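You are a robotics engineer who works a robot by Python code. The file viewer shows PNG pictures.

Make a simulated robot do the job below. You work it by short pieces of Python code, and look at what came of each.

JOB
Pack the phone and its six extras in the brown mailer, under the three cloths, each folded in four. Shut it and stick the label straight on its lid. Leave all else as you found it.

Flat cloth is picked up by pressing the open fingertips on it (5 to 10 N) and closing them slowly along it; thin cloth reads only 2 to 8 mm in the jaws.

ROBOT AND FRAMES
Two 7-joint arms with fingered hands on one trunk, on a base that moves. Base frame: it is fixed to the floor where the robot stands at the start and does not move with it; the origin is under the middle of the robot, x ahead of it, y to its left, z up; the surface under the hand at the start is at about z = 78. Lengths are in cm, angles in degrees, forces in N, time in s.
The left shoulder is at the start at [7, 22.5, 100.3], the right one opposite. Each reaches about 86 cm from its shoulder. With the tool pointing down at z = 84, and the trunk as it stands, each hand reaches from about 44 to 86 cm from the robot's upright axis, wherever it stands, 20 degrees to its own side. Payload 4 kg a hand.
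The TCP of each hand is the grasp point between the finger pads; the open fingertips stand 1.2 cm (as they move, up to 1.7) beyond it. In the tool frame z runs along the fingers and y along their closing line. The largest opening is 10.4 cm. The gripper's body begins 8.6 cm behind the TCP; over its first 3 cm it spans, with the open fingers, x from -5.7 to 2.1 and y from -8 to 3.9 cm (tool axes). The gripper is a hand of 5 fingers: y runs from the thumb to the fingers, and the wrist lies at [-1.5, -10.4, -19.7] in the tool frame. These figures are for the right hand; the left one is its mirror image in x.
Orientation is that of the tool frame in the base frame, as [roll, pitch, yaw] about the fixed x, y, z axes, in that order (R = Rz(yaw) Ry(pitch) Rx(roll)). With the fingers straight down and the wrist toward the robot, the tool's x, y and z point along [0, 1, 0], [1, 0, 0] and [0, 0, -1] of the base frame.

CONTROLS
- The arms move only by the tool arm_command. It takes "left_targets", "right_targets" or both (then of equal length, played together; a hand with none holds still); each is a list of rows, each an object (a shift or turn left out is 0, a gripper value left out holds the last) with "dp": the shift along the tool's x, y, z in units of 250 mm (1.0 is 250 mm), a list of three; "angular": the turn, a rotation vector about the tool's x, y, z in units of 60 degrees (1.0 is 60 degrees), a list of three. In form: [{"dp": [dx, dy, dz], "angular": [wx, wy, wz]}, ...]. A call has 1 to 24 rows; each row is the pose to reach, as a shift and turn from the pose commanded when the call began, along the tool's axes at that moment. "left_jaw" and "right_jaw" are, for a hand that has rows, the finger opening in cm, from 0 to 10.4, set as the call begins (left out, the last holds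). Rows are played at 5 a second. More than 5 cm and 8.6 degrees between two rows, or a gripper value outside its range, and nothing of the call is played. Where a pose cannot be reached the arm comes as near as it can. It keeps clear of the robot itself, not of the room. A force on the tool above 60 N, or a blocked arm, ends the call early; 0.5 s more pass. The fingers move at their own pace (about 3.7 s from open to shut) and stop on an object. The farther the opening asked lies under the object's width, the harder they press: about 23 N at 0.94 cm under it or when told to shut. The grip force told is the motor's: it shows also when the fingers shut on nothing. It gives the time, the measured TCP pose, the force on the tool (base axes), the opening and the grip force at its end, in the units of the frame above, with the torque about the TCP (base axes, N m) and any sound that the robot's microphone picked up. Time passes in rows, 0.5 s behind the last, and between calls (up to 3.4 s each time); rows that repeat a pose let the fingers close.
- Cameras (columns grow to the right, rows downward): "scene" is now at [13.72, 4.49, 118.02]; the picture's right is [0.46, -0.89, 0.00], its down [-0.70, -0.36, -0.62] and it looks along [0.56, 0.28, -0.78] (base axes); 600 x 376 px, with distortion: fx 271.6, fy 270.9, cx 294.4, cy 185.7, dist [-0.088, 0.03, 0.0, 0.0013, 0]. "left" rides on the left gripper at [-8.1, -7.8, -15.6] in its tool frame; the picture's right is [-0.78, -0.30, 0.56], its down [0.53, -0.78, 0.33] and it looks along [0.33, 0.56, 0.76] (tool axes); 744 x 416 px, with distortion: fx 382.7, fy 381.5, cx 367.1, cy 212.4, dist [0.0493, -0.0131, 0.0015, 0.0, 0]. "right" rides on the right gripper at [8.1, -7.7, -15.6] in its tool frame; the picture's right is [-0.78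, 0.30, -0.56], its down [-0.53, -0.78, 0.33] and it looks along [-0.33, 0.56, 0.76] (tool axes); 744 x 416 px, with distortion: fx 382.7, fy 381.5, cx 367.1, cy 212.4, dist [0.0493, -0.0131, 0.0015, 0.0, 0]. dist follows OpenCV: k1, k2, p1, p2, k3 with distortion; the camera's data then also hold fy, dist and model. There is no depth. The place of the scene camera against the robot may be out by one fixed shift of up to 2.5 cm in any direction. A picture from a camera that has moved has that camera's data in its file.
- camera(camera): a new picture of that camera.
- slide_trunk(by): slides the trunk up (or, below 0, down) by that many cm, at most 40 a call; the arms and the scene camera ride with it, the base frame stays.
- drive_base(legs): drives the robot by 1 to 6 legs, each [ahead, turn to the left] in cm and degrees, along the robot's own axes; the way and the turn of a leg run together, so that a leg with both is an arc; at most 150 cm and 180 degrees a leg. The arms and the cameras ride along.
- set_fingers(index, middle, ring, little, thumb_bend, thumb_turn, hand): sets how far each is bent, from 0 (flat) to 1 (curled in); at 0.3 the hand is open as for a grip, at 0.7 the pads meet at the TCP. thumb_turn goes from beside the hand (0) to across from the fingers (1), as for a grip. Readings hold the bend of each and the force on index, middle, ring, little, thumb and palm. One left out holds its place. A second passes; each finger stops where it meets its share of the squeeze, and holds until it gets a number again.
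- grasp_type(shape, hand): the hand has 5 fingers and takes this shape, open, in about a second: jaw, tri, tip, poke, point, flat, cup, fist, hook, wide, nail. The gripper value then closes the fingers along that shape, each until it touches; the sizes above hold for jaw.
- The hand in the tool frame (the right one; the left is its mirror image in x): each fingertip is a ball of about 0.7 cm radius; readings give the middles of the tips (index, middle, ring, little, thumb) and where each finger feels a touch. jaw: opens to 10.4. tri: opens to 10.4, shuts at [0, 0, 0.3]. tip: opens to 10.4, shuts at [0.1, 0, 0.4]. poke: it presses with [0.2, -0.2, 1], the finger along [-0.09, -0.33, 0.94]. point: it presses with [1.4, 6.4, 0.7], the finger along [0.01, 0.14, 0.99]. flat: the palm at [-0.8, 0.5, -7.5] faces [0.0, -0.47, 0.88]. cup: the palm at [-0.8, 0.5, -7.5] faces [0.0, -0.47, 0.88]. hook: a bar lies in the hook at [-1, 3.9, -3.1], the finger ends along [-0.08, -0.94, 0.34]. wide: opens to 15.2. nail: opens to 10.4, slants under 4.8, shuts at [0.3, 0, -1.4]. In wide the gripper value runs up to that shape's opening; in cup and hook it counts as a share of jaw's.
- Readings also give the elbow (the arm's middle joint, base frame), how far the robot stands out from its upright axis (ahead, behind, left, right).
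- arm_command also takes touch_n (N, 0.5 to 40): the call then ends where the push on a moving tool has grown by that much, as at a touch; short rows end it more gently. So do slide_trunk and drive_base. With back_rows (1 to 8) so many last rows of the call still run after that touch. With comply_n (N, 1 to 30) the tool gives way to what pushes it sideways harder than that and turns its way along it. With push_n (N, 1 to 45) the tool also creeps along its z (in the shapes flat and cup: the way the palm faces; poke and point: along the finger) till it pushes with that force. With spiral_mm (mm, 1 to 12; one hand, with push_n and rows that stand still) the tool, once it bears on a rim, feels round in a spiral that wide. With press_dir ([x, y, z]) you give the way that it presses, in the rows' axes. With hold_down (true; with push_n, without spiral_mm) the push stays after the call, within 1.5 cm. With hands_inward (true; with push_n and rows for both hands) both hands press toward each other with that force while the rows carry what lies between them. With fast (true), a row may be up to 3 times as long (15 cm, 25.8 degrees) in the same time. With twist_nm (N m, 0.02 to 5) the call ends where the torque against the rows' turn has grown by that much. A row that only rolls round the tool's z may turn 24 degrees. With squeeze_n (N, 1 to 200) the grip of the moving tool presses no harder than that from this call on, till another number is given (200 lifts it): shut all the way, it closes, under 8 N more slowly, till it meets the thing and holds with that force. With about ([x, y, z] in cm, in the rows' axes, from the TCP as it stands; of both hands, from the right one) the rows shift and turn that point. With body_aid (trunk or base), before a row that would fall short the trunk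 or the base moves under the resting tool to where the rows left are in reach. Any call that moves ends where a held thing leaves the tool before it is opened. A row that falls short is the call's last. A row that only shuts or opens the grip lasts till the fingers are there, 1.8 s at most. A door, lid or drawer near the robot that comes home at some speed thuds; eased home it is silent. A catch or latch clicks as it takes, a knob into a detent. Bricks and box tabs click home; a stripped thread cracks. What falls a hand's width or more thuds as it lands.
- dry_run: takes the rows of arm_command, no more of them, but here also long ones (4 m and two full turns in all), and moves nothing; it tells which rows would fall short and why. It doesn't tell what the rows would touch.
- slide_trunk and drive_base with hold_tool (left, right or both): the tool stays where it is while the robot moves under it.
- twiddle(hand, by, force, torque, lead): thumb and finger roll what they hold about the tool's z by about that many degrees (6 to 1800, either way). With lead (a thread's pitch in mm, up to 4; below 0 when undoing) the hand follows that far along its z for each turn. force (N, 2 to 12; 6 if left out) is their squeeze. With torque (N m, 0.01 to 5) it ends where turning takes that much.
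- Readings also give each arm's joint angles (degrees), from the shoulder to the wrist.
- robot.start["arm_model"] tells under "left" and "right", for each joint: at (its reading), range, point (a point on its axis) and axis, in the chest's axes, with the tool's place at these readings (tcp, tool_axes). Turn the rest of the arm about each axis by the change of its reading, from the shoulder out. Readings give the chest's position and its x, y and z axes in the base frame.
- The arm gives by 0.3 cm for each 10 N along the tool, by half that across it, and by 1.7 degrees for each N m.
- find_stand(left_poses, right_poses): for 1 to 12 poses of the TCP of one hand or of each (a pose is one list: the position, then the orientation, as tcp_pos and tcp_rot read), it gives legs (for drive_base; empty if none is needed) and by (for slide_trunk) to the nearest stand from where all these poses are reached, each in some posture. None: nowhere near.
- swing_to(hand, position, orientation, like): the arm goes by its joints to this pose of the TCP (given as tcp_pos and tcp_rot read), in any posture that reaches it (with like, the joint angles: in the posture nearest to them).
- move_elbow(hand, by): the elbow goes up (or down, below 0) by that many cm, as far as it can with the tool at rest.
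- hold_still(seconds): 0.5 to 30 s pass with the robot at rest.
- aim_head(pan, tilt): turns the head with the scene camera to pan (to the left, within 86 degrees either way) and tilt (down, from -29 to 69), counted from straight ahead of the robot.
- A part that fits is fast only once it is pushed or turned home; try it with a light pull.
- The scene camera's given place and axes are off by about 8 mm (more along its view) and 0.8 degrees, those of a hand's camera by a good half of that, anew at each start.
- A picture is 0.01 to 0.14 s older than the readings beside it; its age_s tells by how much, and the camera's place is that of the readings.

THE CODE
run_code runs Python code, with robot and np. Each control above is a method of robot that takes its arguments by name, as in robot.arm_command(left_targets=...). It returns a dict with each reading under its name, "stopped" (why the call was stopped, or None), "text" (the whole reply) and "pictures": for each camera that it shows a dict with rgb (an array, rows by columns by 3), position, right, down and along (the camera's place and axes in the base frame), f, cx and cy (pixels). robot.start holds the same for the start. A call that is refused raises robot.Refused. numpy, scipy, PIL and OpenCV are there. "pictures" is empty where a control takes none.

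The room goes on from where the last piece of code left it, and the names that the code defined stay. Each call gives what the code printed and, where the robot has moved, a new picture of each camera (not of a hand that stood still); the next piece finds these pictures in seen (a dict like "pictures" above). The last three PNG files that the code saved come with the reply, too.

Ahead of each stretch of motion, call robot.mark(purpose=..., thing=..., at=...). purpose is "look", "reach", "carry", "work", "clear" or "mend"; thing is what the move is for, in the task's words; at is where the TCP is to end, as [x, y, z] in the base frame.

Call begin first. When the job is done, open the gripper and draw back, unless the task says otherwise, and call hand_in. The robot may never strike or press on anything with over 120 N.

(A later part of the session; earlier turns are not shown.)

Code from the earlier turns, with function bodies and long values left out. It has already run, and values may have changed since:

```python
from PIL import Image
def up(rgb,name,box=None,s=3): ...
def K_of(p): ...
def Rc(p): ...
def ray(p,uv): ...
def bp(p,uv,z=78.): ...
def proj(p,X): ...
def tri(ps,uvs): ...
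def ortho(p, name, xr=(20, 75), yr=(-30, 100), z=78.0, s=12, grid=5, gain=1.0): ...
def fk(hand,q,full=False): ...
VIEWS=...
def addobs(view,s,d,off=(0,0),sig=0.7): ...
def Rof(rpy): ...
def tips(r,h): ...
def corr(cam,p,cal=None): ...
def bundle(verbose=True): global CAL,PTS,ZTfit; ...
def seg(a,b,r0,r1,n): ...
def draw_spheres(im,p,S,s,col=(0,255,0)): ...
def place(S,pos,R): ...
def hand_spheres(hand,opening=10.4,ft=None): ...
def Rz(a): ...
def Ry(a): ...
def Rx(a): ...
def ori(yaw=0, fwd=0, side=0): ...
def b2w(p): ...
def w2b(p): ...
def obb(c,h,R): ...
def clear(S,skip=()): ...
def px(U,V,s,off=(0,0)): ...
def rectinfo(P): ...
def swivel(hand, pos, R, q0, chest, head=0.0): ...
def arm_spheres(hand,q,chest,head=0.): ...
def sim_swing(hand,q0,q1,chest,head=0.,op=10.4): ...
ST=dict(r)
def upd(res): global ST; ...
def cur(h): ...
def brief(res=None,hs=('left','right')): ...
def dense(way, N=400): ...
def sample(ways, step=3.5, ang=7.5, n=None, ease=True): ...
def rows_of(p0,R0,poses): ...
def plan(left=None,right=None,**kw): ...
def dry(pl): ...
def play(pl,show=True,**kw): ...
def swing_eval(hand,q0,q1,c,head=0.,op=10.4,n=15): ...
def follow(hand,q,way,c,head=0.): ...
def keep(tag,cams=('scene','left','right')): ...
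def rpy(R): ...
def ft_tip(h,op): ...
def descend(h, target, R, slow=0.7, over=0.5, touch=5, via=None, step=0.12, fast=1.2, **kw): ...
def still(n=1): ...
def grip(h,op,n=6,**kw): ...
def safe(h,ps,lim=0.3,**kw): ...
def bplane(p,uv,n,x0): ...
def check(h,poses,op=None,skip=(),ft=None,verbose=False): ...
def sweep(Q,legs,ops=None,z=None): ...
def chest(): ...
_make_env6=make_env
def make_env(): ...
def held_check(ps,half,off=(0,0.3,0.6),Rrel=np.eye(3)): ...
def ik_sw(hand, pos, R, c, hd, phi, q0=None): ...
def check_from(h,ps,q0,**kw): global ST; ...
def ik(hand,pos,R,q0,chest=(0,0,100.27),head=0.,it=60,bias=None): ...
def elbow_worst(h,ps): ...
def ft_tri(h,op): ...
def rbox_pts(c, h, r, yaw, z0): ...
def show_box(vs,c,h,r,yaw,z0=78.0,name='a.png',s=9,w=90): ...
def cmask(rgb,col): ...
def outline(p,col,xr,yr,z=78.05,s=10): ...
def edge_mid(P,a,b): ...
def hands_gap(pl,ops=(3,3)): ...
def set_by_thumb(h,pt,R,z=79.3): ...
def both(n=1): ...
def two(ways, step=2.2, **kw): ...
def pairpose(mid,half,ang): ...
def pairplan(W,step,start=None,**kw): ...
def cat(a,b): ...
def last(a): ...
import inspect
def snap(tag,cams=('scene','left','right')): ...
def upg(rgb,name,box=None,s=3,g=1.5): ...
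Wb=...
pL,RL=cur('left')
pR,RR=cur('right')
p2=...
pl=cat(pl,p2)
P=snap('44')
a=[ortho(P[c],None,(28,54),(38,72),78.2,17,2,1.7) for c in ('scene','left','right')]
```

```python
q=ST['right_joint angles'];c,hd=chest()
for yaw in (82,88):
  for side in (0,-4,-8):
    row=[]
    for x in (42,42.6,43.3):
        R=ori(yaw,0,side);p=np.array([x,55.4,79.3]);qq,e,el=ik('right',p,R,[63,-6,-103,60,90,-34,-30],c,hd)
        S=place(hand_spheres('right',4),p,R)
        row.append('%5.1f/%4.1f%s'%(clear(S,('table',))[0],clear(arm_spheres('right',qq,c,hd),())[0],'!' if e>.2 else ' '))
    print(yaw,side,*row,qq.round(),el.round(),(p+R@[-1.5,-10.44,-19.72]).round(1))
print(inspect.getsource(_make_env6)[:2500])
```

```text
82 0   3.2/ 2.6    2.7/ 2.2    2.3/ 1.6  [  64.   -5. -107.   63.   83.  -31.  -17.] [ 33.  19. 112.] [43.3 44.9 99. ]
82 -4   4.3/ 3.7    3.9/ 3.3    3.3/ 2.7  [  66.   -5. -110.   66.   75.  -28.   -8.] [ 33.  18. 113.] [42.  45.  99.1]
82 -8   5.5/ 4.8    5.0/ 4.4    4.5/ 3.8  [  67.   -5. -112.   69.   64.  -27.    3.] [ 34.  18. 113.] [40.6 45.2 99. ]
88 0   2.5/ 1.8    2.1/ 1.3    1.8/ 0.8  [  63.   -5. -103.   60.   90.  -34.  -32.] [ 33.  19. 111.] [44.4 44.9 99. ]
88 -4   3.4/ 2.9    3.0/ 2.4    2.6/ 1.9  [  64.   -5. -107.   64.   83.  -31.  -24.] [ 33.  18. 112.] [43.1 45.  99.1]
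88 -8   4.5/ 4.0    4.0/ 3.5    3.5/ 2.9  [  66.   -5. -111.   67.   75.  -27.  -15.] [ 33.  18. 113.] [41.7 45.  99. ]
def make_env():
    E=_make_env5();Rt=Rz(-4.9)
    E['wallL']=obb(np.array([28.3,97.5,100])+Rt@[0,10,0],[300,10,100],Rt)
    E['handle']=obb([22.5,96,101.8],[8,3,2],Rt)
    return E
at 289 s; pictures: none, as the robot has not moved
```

```python
RR=ori(87,0,-3);g=np.array([43.1,55.4,79.45])
pl=plan(right=[(np.array([42.3,54,85]),ori(60,0,-3)),(g+[0,0,2.5],RR),(g,RR)],step=1.3,ang=7)
safe('right',pl['right'],op=4,lim=.9);hands_gap({'left':[cur('left')]*len(pl['right']),'right':pl['right']},(4,4))
robot.mark(purpose='reach',thing='blue cloth',at=list(g))
play(pl)
res=upd(robot.arm_command(right_targets=still(6),push_n=8));brief(res,('right',));print(tips(ST,'right'))
res=upd(robot.arm_command(right_targets=still(10),right_jaw=0,squeeze_n=16,push_n=7));brief(res,('right',))
P=snap('45')
upg(P['left']['rgb'],'l.png',(400,0,744,416),2.5,2.1)
upg(P['right']['rgb'],'r.png',(100,100,600,416),2.5,2.3)
```

```text
right 13 rows; hand (2.57, 'wingL5', 0, 11) arm (1.99, 'wingL5', 11, 12) ikerr 0.01 q [  73.   -8. -121.   64.   99.  -21.  -23.] elbow [ 34.  20. 116.]
hands gap (6.04, 9, 21, 43)
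t 291.7 stopped: None | base [-2.68, 38.01, -2.6] chest [-2.33, 38.12, 126.45]
  right [43.15, 55.45, 79.44] [179.9, 3.0, 176.7] F [0.7, 1.3, -1.2] open 4.03 grip 0.1 jaw ff [0.0, 0.0, 0.0, 0.0, 0.1, 0.1] q [60.4, -3.7, -99.9, 64.0, 77.4, -35.1, -23.7] el [32.0, 17.9, 110.0]
  >> ["right joints allow a turn about the tool's z of: [0.0, -30.0]"]
t 293.1 stopped: None | base [-2.69, 38.01, -2.6] chest [-2.43, 38.07, 126.44]
  right [43.13, 55.54, 79.3] [-179.9, 3.0, 176.7] F [-0.5, -0.4, 8.5] open 3.96 grip 0.0 jaw ff [0.0, 0.1, 0.1, 0.0, 0.0, 0.0] q [60.2, -4.1, -99.9, 63.3, 77.5, -35.2, -23.9] el [32.0, 18.2, 109.9]
  >> ['left_mean force: [0.49, -0.45, 0.22]', 'right_mean force: [-0.44, -0.39, 7.72]', "right joints allow a turn about the tool's z of: [0.0, -30.0]"]
[[42.8  58.27 78.82]
 [44.38 58.18 78.95]
 [45.97 58.11 79.53]
 [47.43 58.29 80.75]
 [42.98 52.75 78.99]]
t 297.3 stopped: None | base [-2.69, 38.01, -2.6] chest [-2.4, 38.08, 126.45]
  right [43.22, 55.5, 79.29] [179.7, 3.2, 176.7] F [0.1, -0.3, 7.2] open 0.0 grip 15.6 jaw ff [0.1, 0.0, 0.0, 0.2, 0.1, 0.0] q [60.1, -3.9, -99.7, 63.5, 77.4, -34.9, -24.1] el [32.0, 18.0, 109.8]
  >> ['left_mean force: [0.27, -0.08, 0.29]', 'right_mean force: [0.06, -0.41, 6.92]', "right joints allow a turn about the tool's z of: [0.0, -30.0]"]
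at 297 s; pictures: scene, right, l.png, r.png
```

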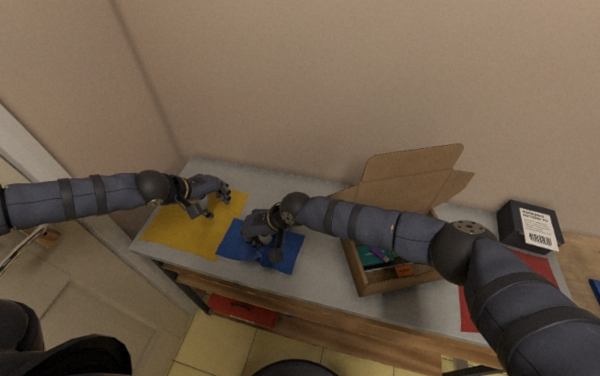

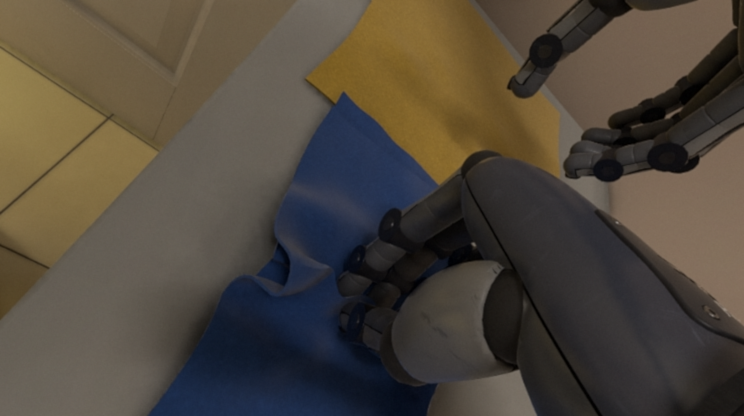

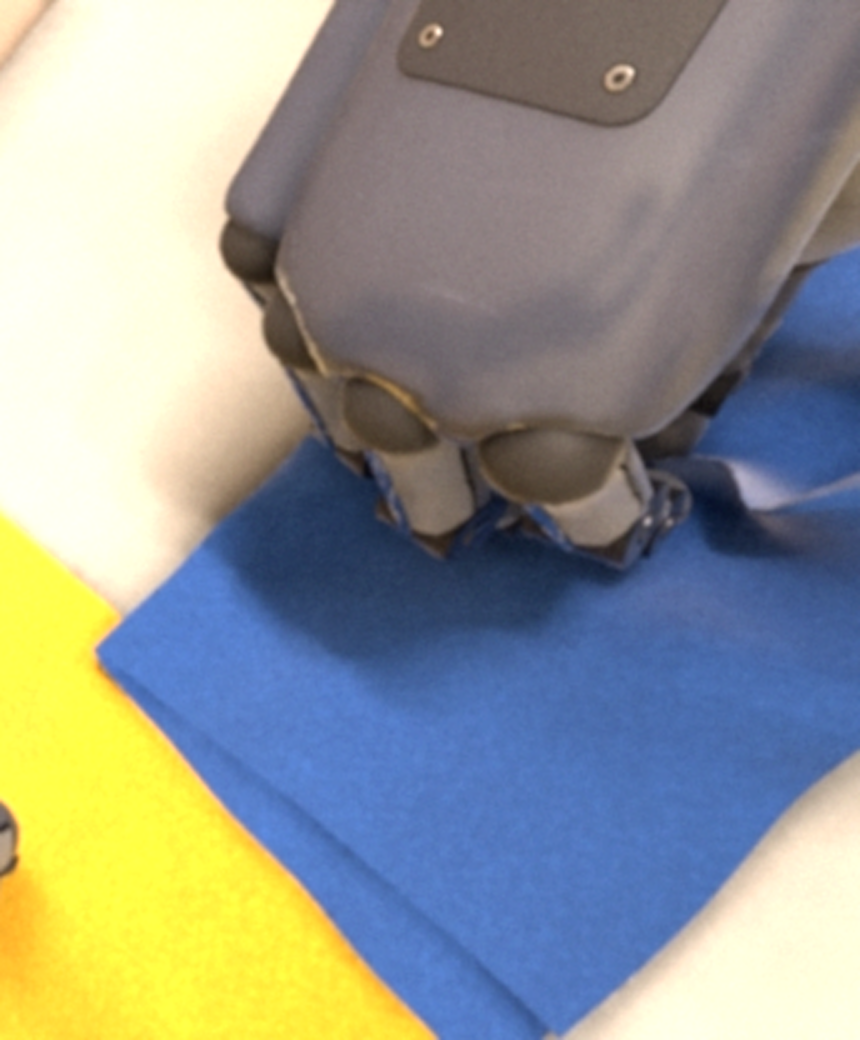

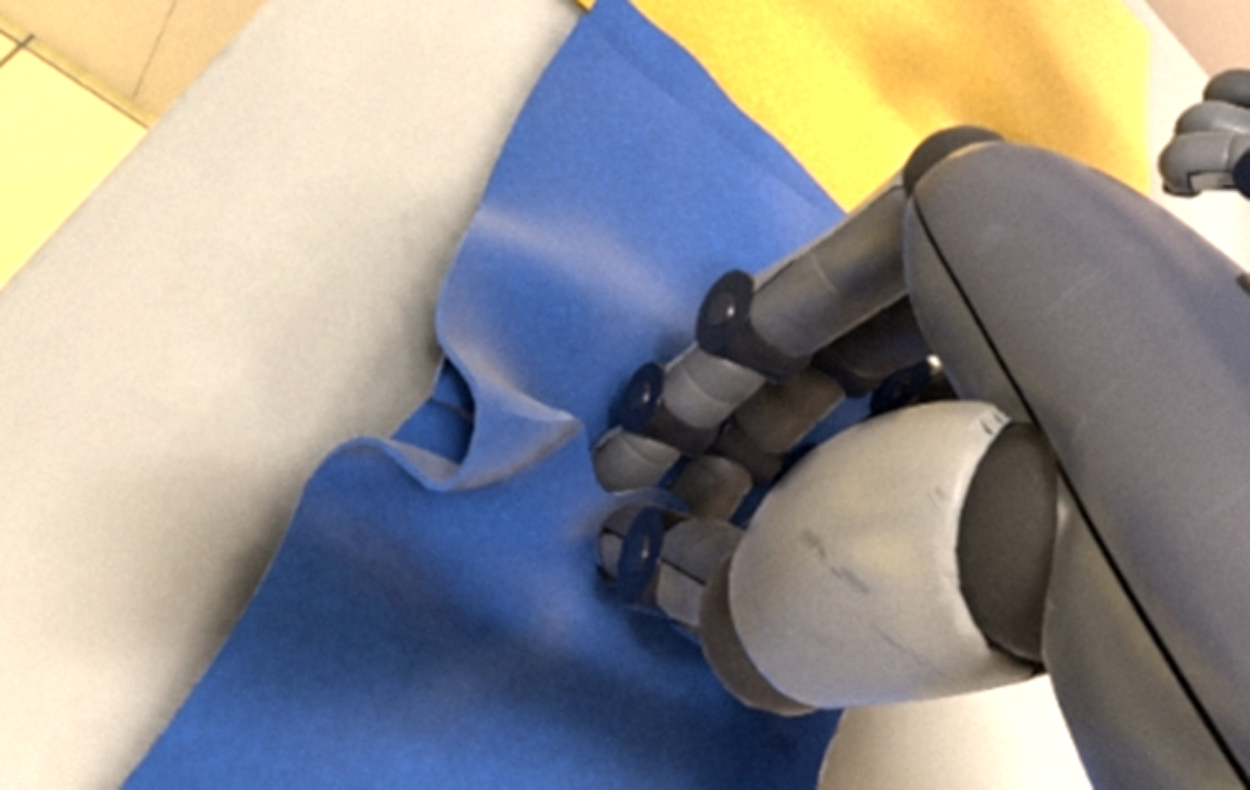

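```python
p,R=cur('right')
pl=plan(right=[(p+[-0.5,0,5],R)],step=1.3)
safe('right',pl['right'],op=0,lim=.9)
robot.mark(purpose='work',thing='blue cloth',at=list(pl['right'][-1][0]))
play(pl)
P=snap('46')
upg(P['scene']['rgb'],'s.png',(200,190,330,300),8,1.9)
upg(P['right']['rgb'],'r.png',(100,100,600,416),2.5,2.3)
```

```text
right 6 rows; hand (2.61, 'wingL5', 0, 0) arm (2.1, 'wingL5', 11, 0) ikerr 0.02 q [ 65.  -1. -99.  73.  75. -39. -16.] elbow [ 33.  16. 112.]
t 299.0 stopped: None | base [-2.69, 38.01, -2.6] chest [-2.32, 38.14, 126.35]
  right [42.76, 55.48, 83.87] [179.9, 3.0, 176.7] F [0.8, 0.5, -1.7] open 0.0 grip 15.8 jaw ff [0.1, 0.1, 0.0, 0.0, 0.1, 0.0] q [60.0, -0.9, -91.6, 72.3, 69.7, -43.8, -18.5] el [32.1, 16.4, 109.8]
  >> ["right joints allow a turn about the tool's z of: [80.0, -50.0]"]
at 299 s; pictures: scene, right, s.png, r.png
```

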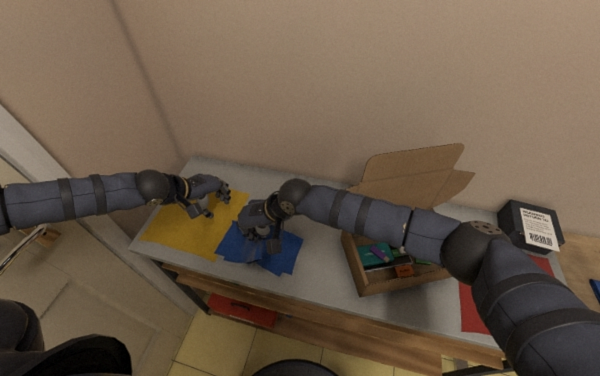

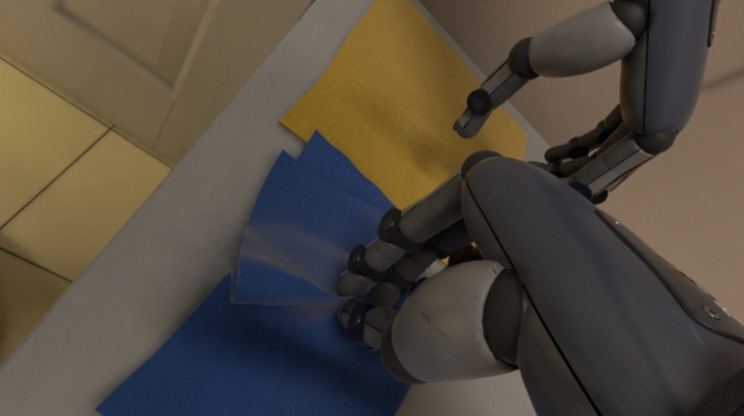

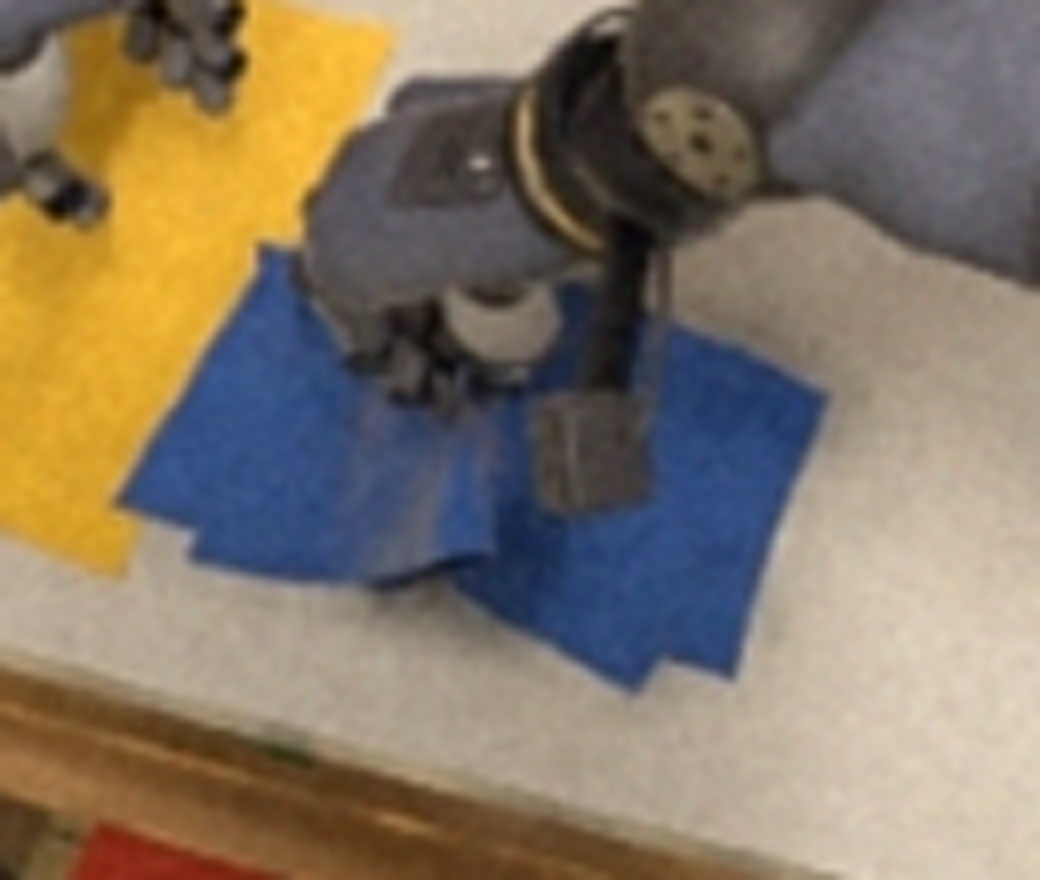

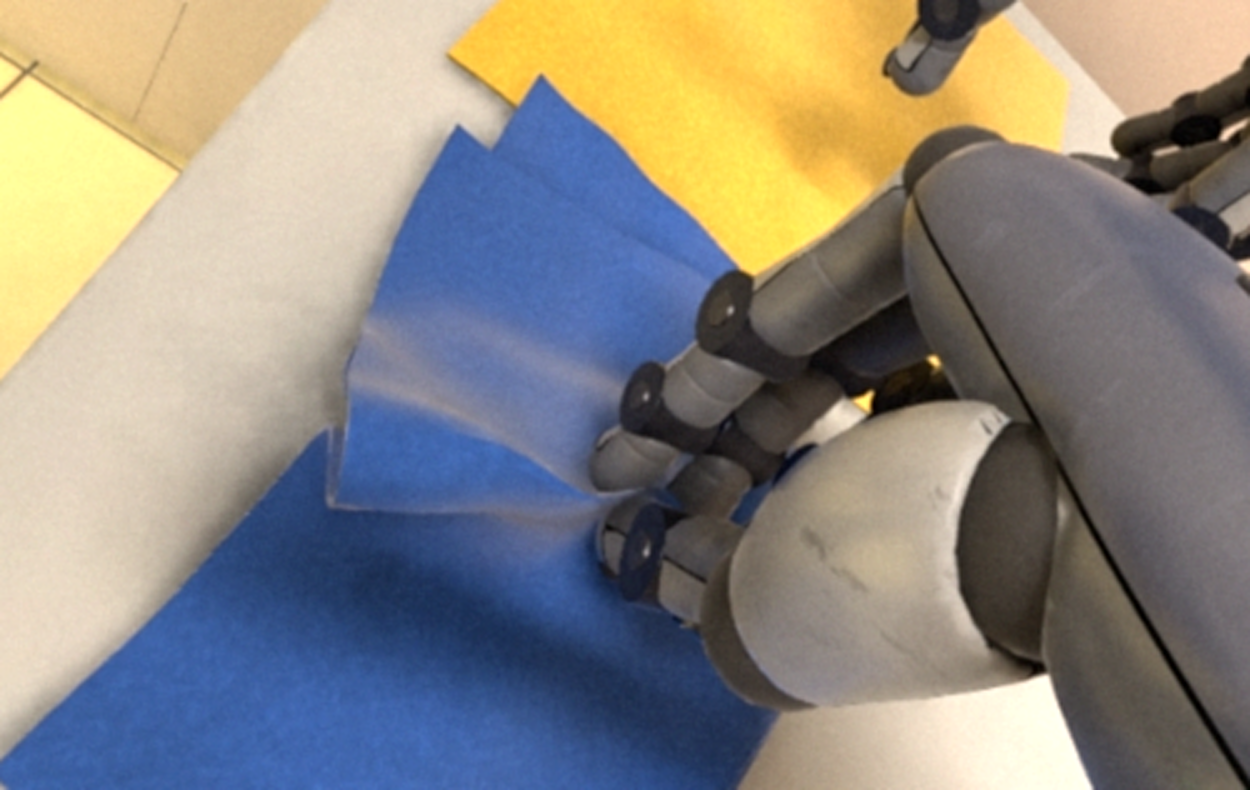

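```python
a=[ortho(corr(*VIEWS[k]),None,(30,54),(38,72),78.2,17,2,1.9) for k in ('S44','S45','S46')]
b=[ortho(corr(*VIEWS[k]),None,(30,54),(38,72),78.2,17,2,2.1) for k in ('R44','R45','R46')]
Image.fromarray(np.concatenate([np.concatenate(a,1),np.concatenate(b,1)],0)).save('o.png')
upg(VIEWS['R45'][1]['rgb'],'r.png',(200,200,400,340),7,2.8)
```

```text
at 299 s; pictures: o.png, r.png
```

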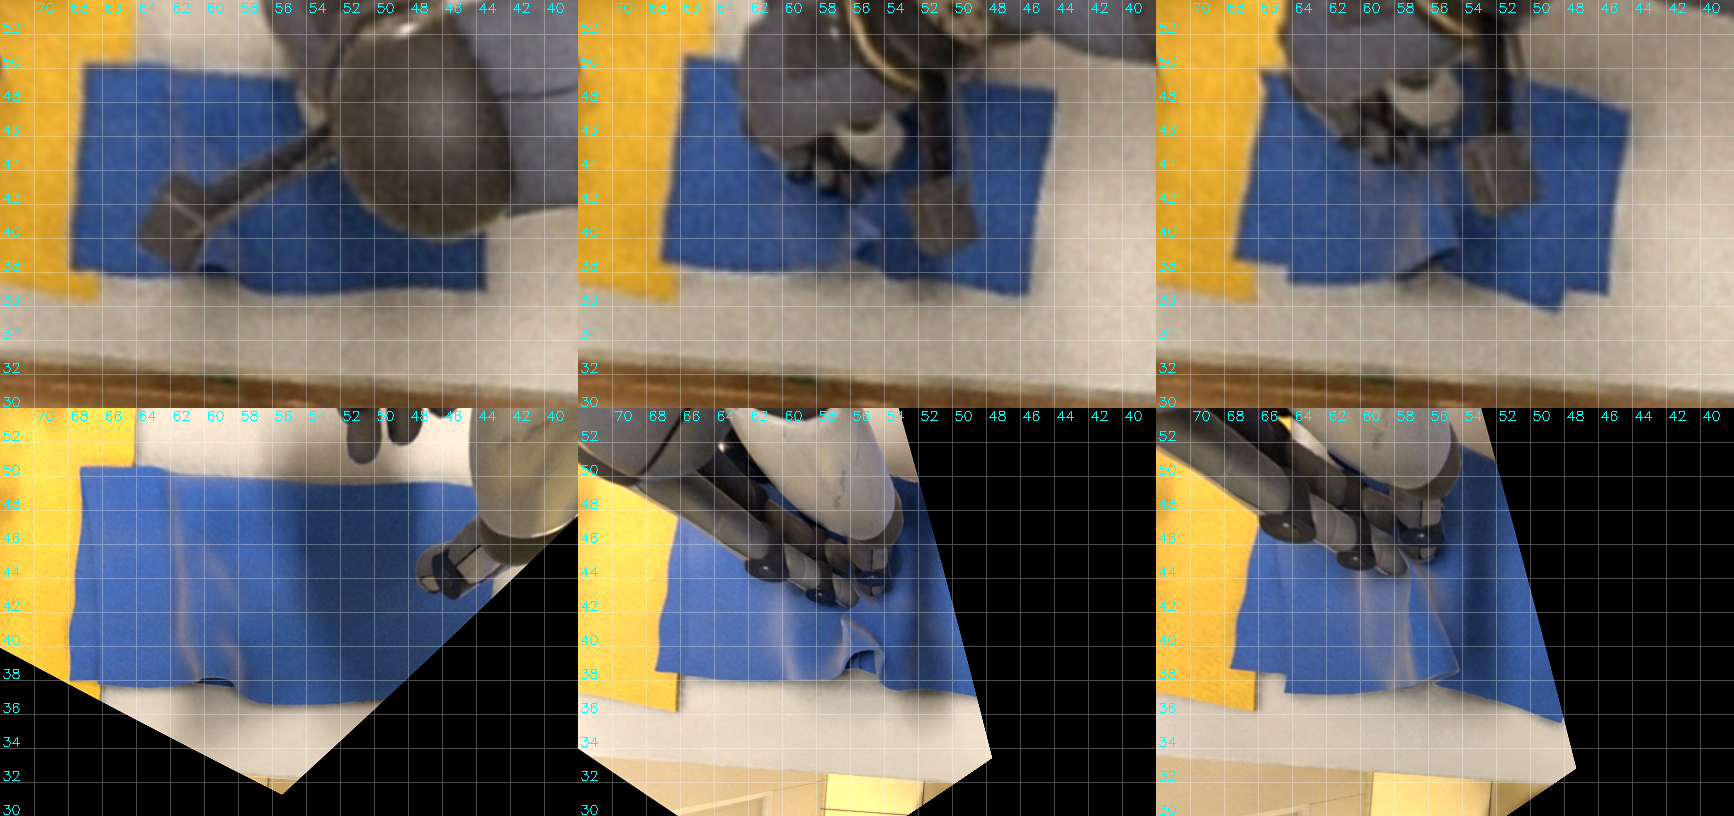

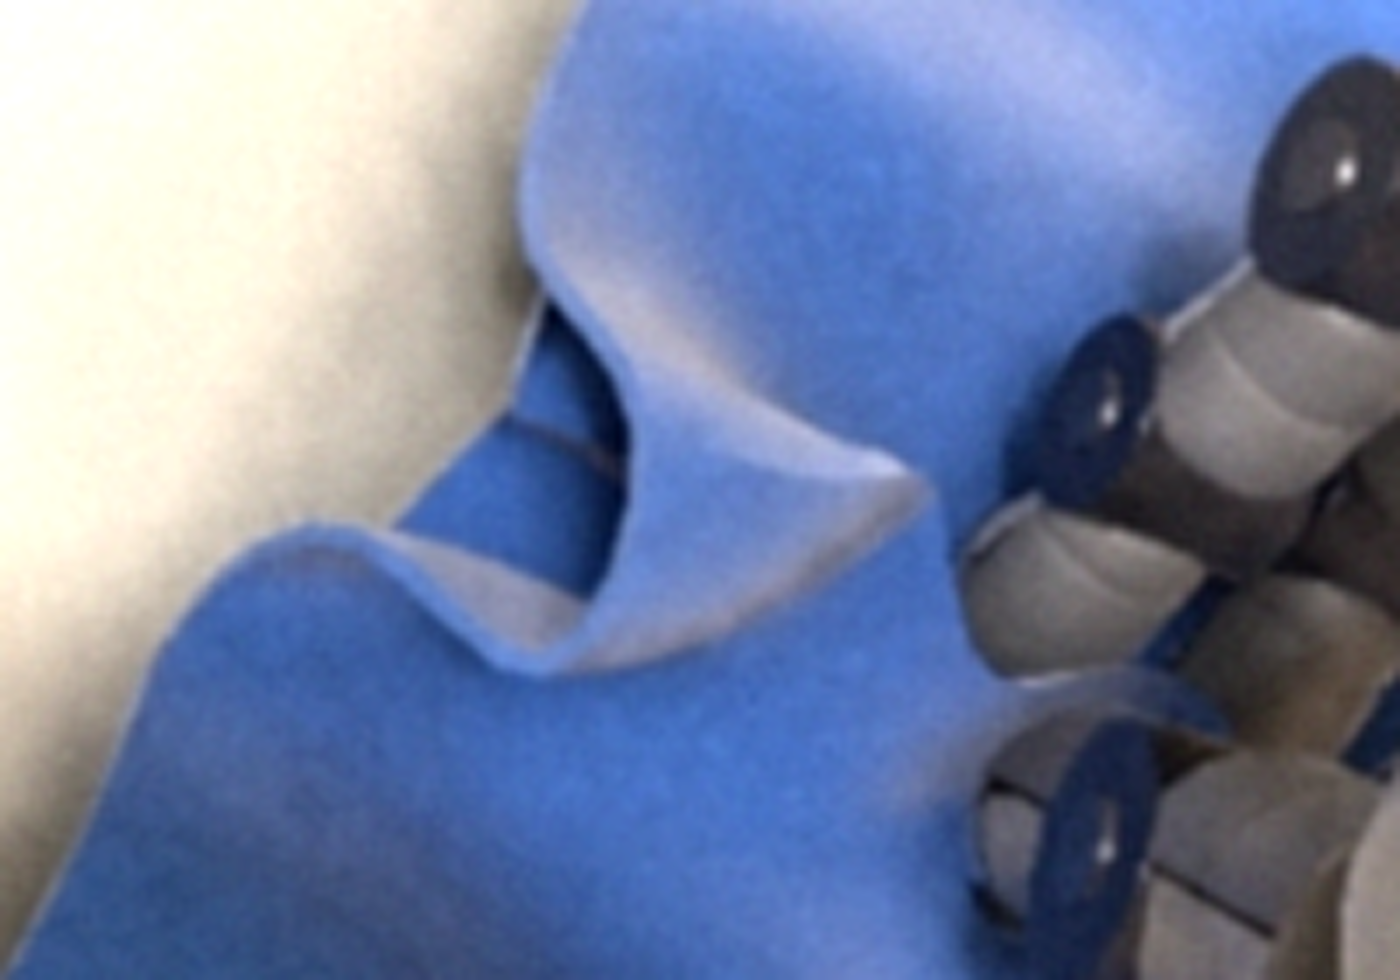

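```python
R=ori(87,0,-1.5);g=np.array([43.1,55.5,79.5])
pl=plan(right=[(g,R)],step=1.1)
safe('right',pl['right'],op=0,lim=.9)
robot.mark(purpose='mend',thing='blue cloth',at=list(g))
play(pl)
res=upd(robot.arm_command(right_targets=still(18),right_jaw=9.0,push_n=4));brief(res,('right',));print(tips(ST,'right'))
P=snap('47')
a=[ortho(P[c],None,(30,54),(38,72),78.2,17,2,1.9) for c in ('scene','left','right')]
Image.fromarray(np.concatenate(a,1)).save('o.png')
upg(P['right']['rgb'],'r.png',(100,60,600,416),2.5,2.3)
```

```text
right 6 rows; hand (2.32, 'wingL5', 0, 5) arm (1.7, 'wingL5', 11, 5) ikerr 0.02 q [ 56.  -4. -92.  63.  74. -41. -28.] elbow [ 31.  18. 108.]
t 300.6 stopped: None | base [-2.69, 38.01, -2.6] chest [-2.33, 38.13, 126.35]
  right [43.07, 55.51, 79.48] [179.9, 1.5, 176.7] F [-0.2, -0.3, -0.7] open 0.0 grip 16.0 jaw ff [0.0, 0.0, 0.0, 0.0, 0.0, 0.1] q [55.6, -3.5, -91.4, 63.0, 73.6, -41.0, -27.5] el [30.7, 17.9, 107.8]
  >> ["right joints allow a turn about the tool's z of: [80.0, -30.0]"]
t 305.3 stopped: None | base [-2.69, 38.01, -2.6] chest [-2.37, 38.12, 126.35]
  right [43.05, 55.54, 79.22] [179.7, 1.6, 176.7] F [1.6, 0.5, 4.9] open 8.93 grip 0.1 jaw ff [0.0, 0.0, 0.1, 0.0, 0.0, 0.1] q [55.2, -3.6, -91.3, 62.5, 73.7, -40.6, -28.2] el [30.6, 18.0, 107.6]
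  >> ['left_mean force: [-0.06, -0.63, -0.61]', 'right_mean force: [0.84, 0.25, 3.37]', "right joints allow a turn about the tool's z of: [80.0, -30.0]"]
[[42.77 60.78 78.84]
 [44.46 60.66 78.88]
 [46.06 60.72 79.17]
 [47.6  60.26 80.98]
 [42.77 50.23 78.9 ]]
at 305 s; pictures: scene, right, o.png, r.png
```

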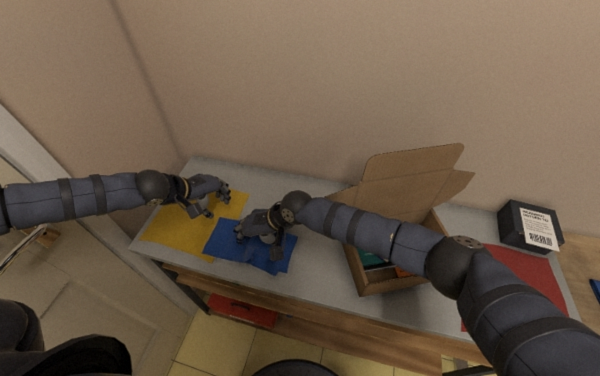

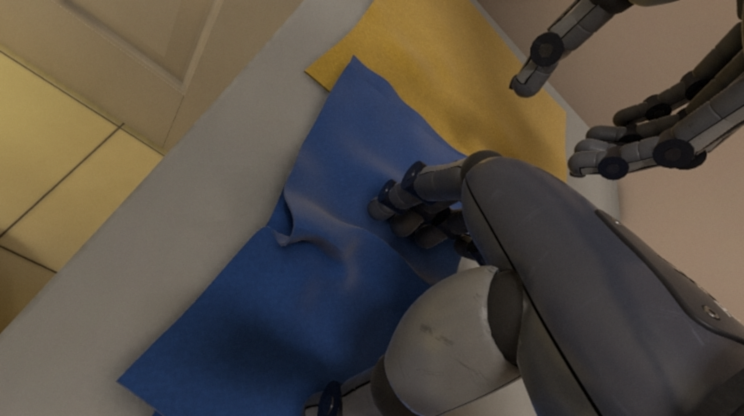

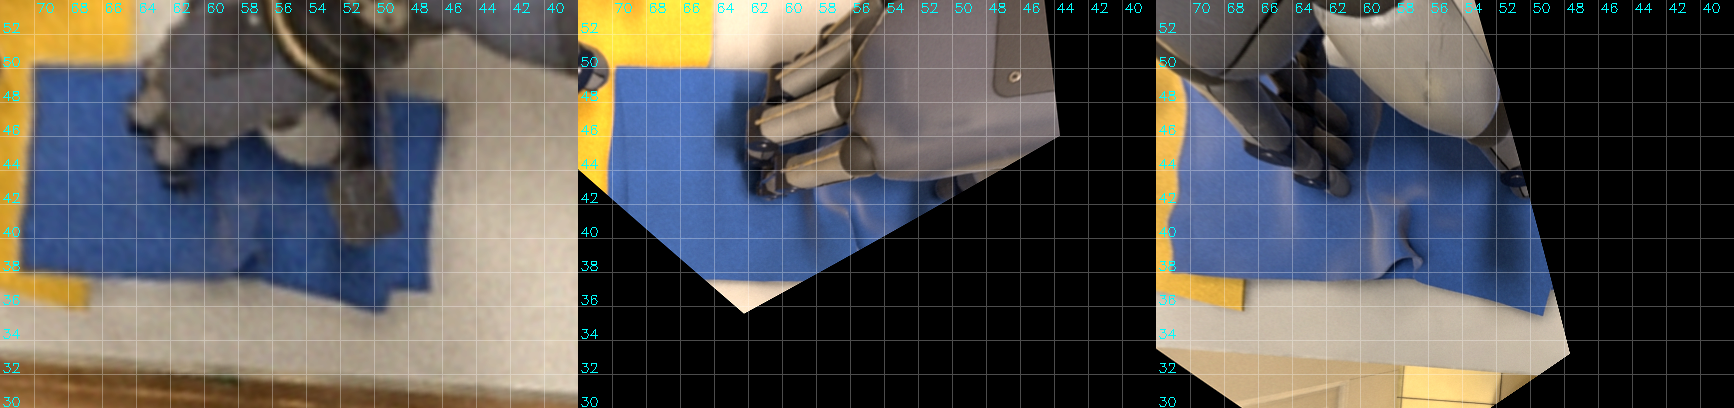

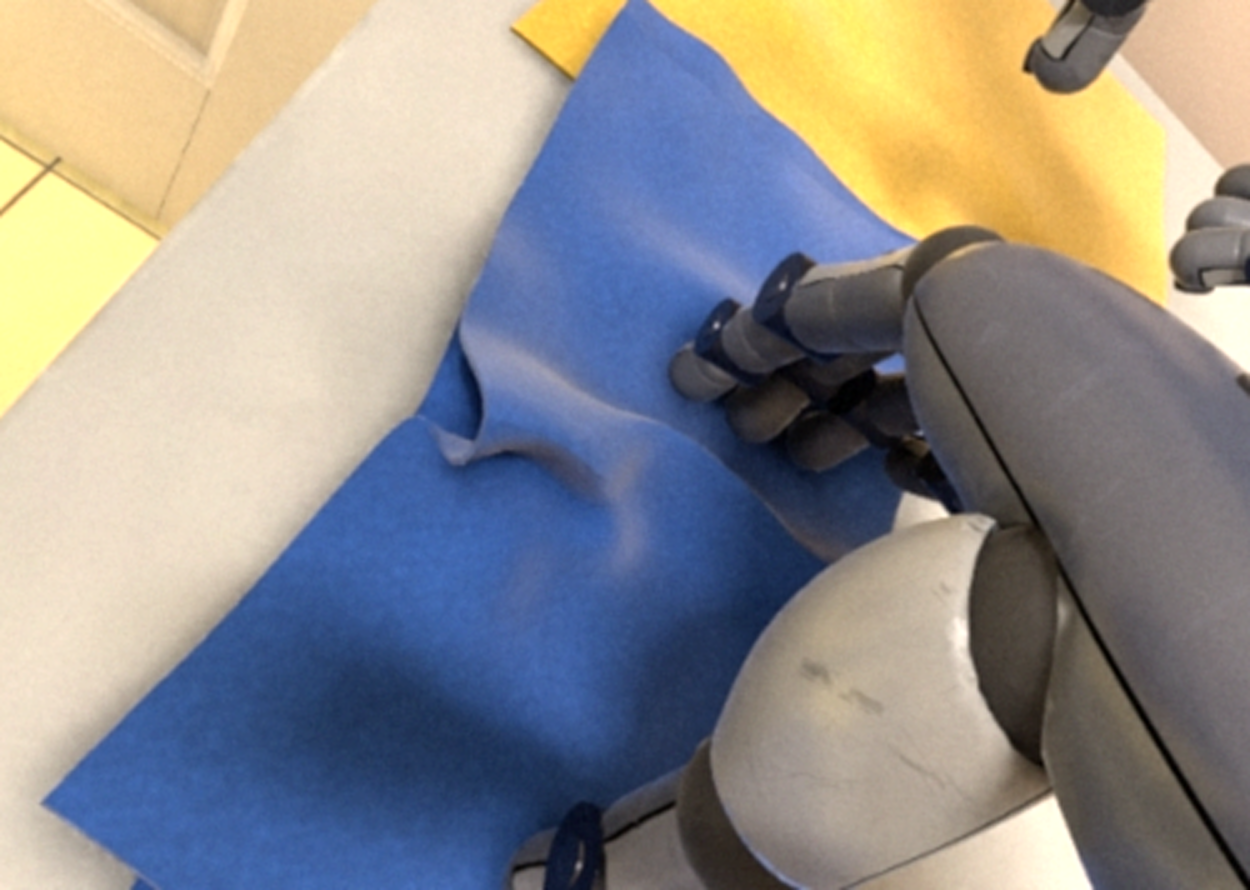

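```python
p,_=cur('right');R=ori(87,1,0);g=np.array([43.3,58.5,79.45])
pl=plan(right=[(p+[0,0.1,1.6],R),(g+[0,-0.3,1.6],R),(g,R)],step=0.9)
safe('right',pl['right'],op=8,lim=.7);hands_gap({'left':[cur('left')]*len(pl['right']),'right':pl['right']},(4,8))
robot.mark(purpose='reach',thing='blue cloth',at=list(g))
play({'right':pl['right'][:3]},show=False)
play(plan(right=[(g+[0,-0.3,1.6],R),(g,R)],n=6),right_jaw=7.5)
res=upd(robot.arm_command(right_targets=still(6),push_n=9));brief(res,('right',));print(tips(ST,'right'))
res=upd(robot.arm_command(right_targets=still(16),right_jaw=0,squeeze_n=16,push_n=8));brief(res,('right',))
P=snap('48')
a=[ortho(P[c],None,(30,54),(38,72),78.2,17,2,1.9) for c in ('scene','left','right')]
Image.fromarray(np.concatenate(a,1)).save('o.png')
upg(P['right']['rgb'],'r.png',(100,60,600,416),2.5,2.3)
```

```text
right 8 rows; hand (1.96, 'wingL5', 0, 1) arm (1.59, 'wingL5', 11, 1) ikerr 0.02 q [ 55. -10. -90.  54.  78. -41. -33.] elbow [ 30.  21. 108.]
hands gap (2.61, 6, 23, 43)
t 307.8 stopped: None | base [-2.69, 38.01, -2.6] chest [-2.33, 38.13, 126.35]
  right [43.27, 58.56, 79.44] [179.0, -0.4, 177.5] F [1.2, 0.0, -1.2] open 7.54 grip 0.1 jaw ff [0.0, 0.1, 0.0, 0.1, 0.0, 0.0] q [54.3, -9.8, -88.6, 53.6, 78.2, -42.3, -34.7] el [30.0, 21.5, 107.6]
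  >> ["right joints allow a turn about the tool's z of: [70.0, -20.0]"]
t 309.4 stopped: None | base [-2.69, 38.01, -2.6] chest [-2.46, 38.06, 126.35]
  right [43.3, 58.64, 79.26] [179.1, -0.3, 177.4] F [0.5, -0.4, 11.2] open 7.54 grip 0.0 jaw ff [0.1, 0.1, 0.1, 0.1, 0.0, 0.1] q [54.1, -10.4, -88.4, 52.5, 78.2, -42.2, -35.3] el [29.9, 21.9, 107.6]
  >> ['left_mean force: [0.09, -0.45, -1.38]', 'right_mean force: [0.23, 0.71, 8.08]', "right joints allow a turn about the tool's z of: [60.0, -10.0]"]
[[42.87 63.1  78.85]
 [44.63 63.13 78.89]
 [46.2  63.05 79.28]
 [47.9  63.12 80.71]
 [43.12 53.9  78.97]]
t 315.9 stopped: None | base [-2.68, 38.01, -2.6] chest [-2.41, 38.08, 126.35]
  right [43.41, 58.64, 79.33] [178.9, -0.2, 177.4] F [0.1, 0.4, 9.3] open 0.0 grip 16.0 jaw ff [0.1, 0.0, 0.1, 0.0, 0.1, 0.1] q [54.0, -10.2, -88.2, 52.7, 78.1, -42.2, -35.4] el [29.9, 21.8, 107.5]
  >> ['left_mean force: [0.68, -1.05, -0.09]', 'right_mean force: [1.09, 1.03, 7.75]', "right joints allow a turn about the tool's z of: [60.0, -10.0]"]
at 316 s; pictures: scene, right, o.png, r.png
```

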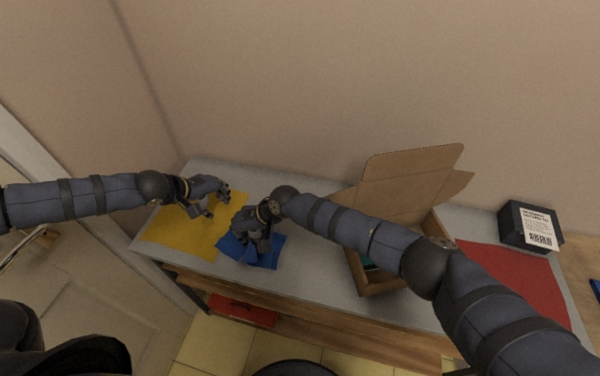

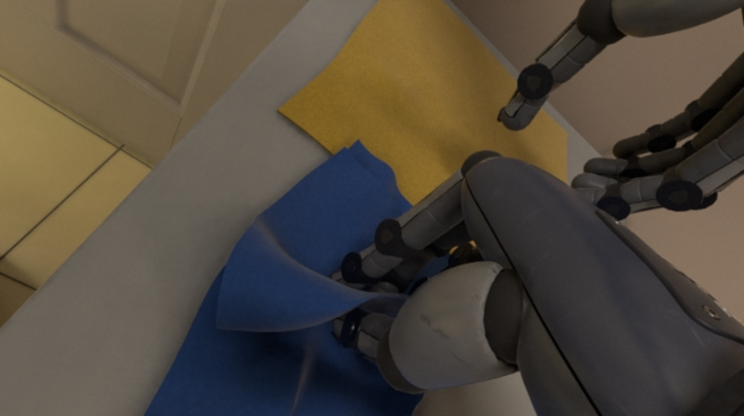

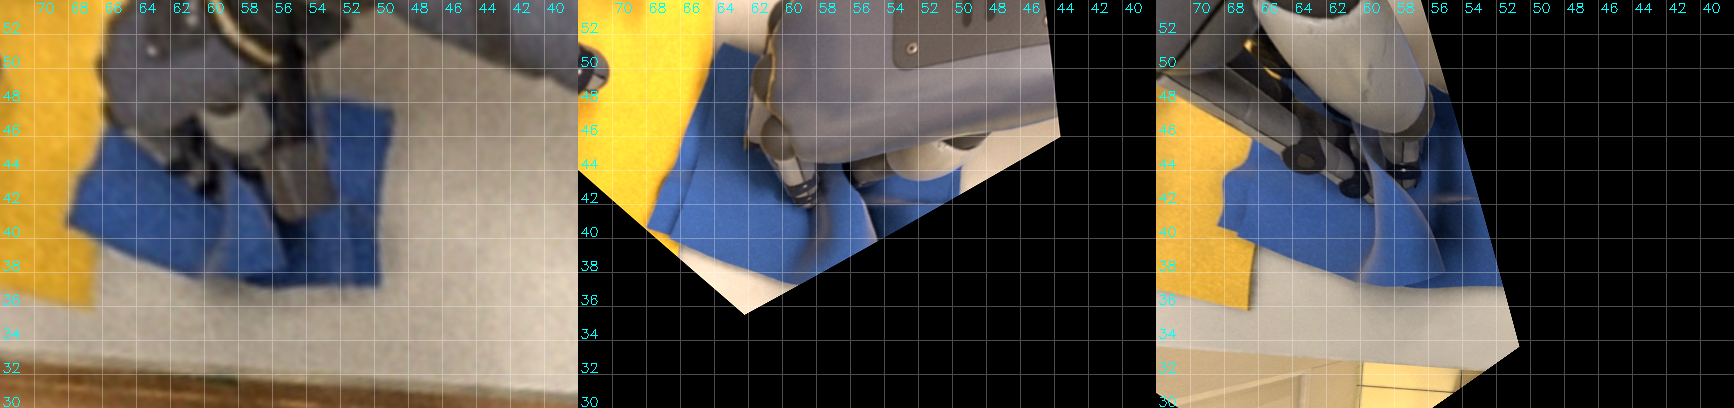

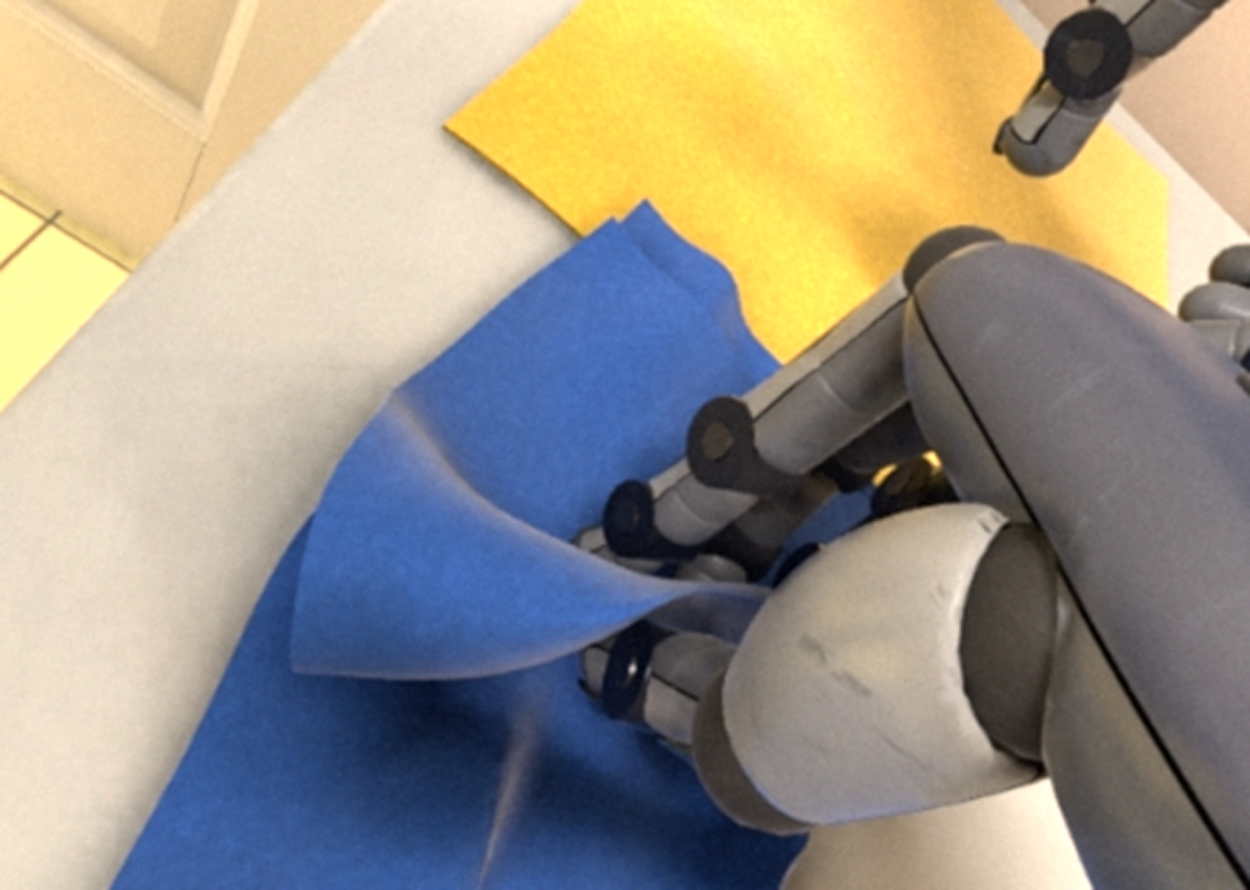

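```python
p,R=cur('right')
pl=plan(right=[(p+[-0.7,-0.5,5],R)],step=1.3)
safe('right',pl['right'],op=0,lim=.9)
robot.mark(purpose='work',thing='blue cloth',at=list(pl['right'][-1][0]))
play(pl)
P=snap('49')
upg(P['scene']['rgb'],'s.png',(200,190,330,300),8,1.9)
upg(P['right']['rgb'],'r.png',(100,100,600,416),2.5,2.3)
upg(P['left']['rgb'],'l.png',(400,0,744,416),2.5,2.1)
```

```text
right 6 rows; hand (4.35, 'wingL5', 0, 0) arm (2.14, 'wingL5', 11, 0) ikerr 0.02 q [ 59.  -6. -88.  65.  75. -46. -25.] elbow [ 32.  19. 109.]
t 317.4 stopped: None | base [-2.69, 38.01, -2.6] chest [-2.32, 38.12, 126.35]
  right [42.63, 57.94, 83.89] [179.0, -0.3, 177.4] F [-0.2, 0.0, 0.6] open 0.0 grip 16.2 jaw ff [0.0, 0.0, 0.1, 0.1, 0.0, 0.0] q [57.8, -5.6, -87.8, 64.9, 74.2, -46.1, -25.2] el [31.4, 19.1, 109.0]
  >> ["right joints allow a turn about the tool's z of: [70.0, -30.0]"]
at 318 s; pictures: scene, right, s.png, r.png, l.png
```

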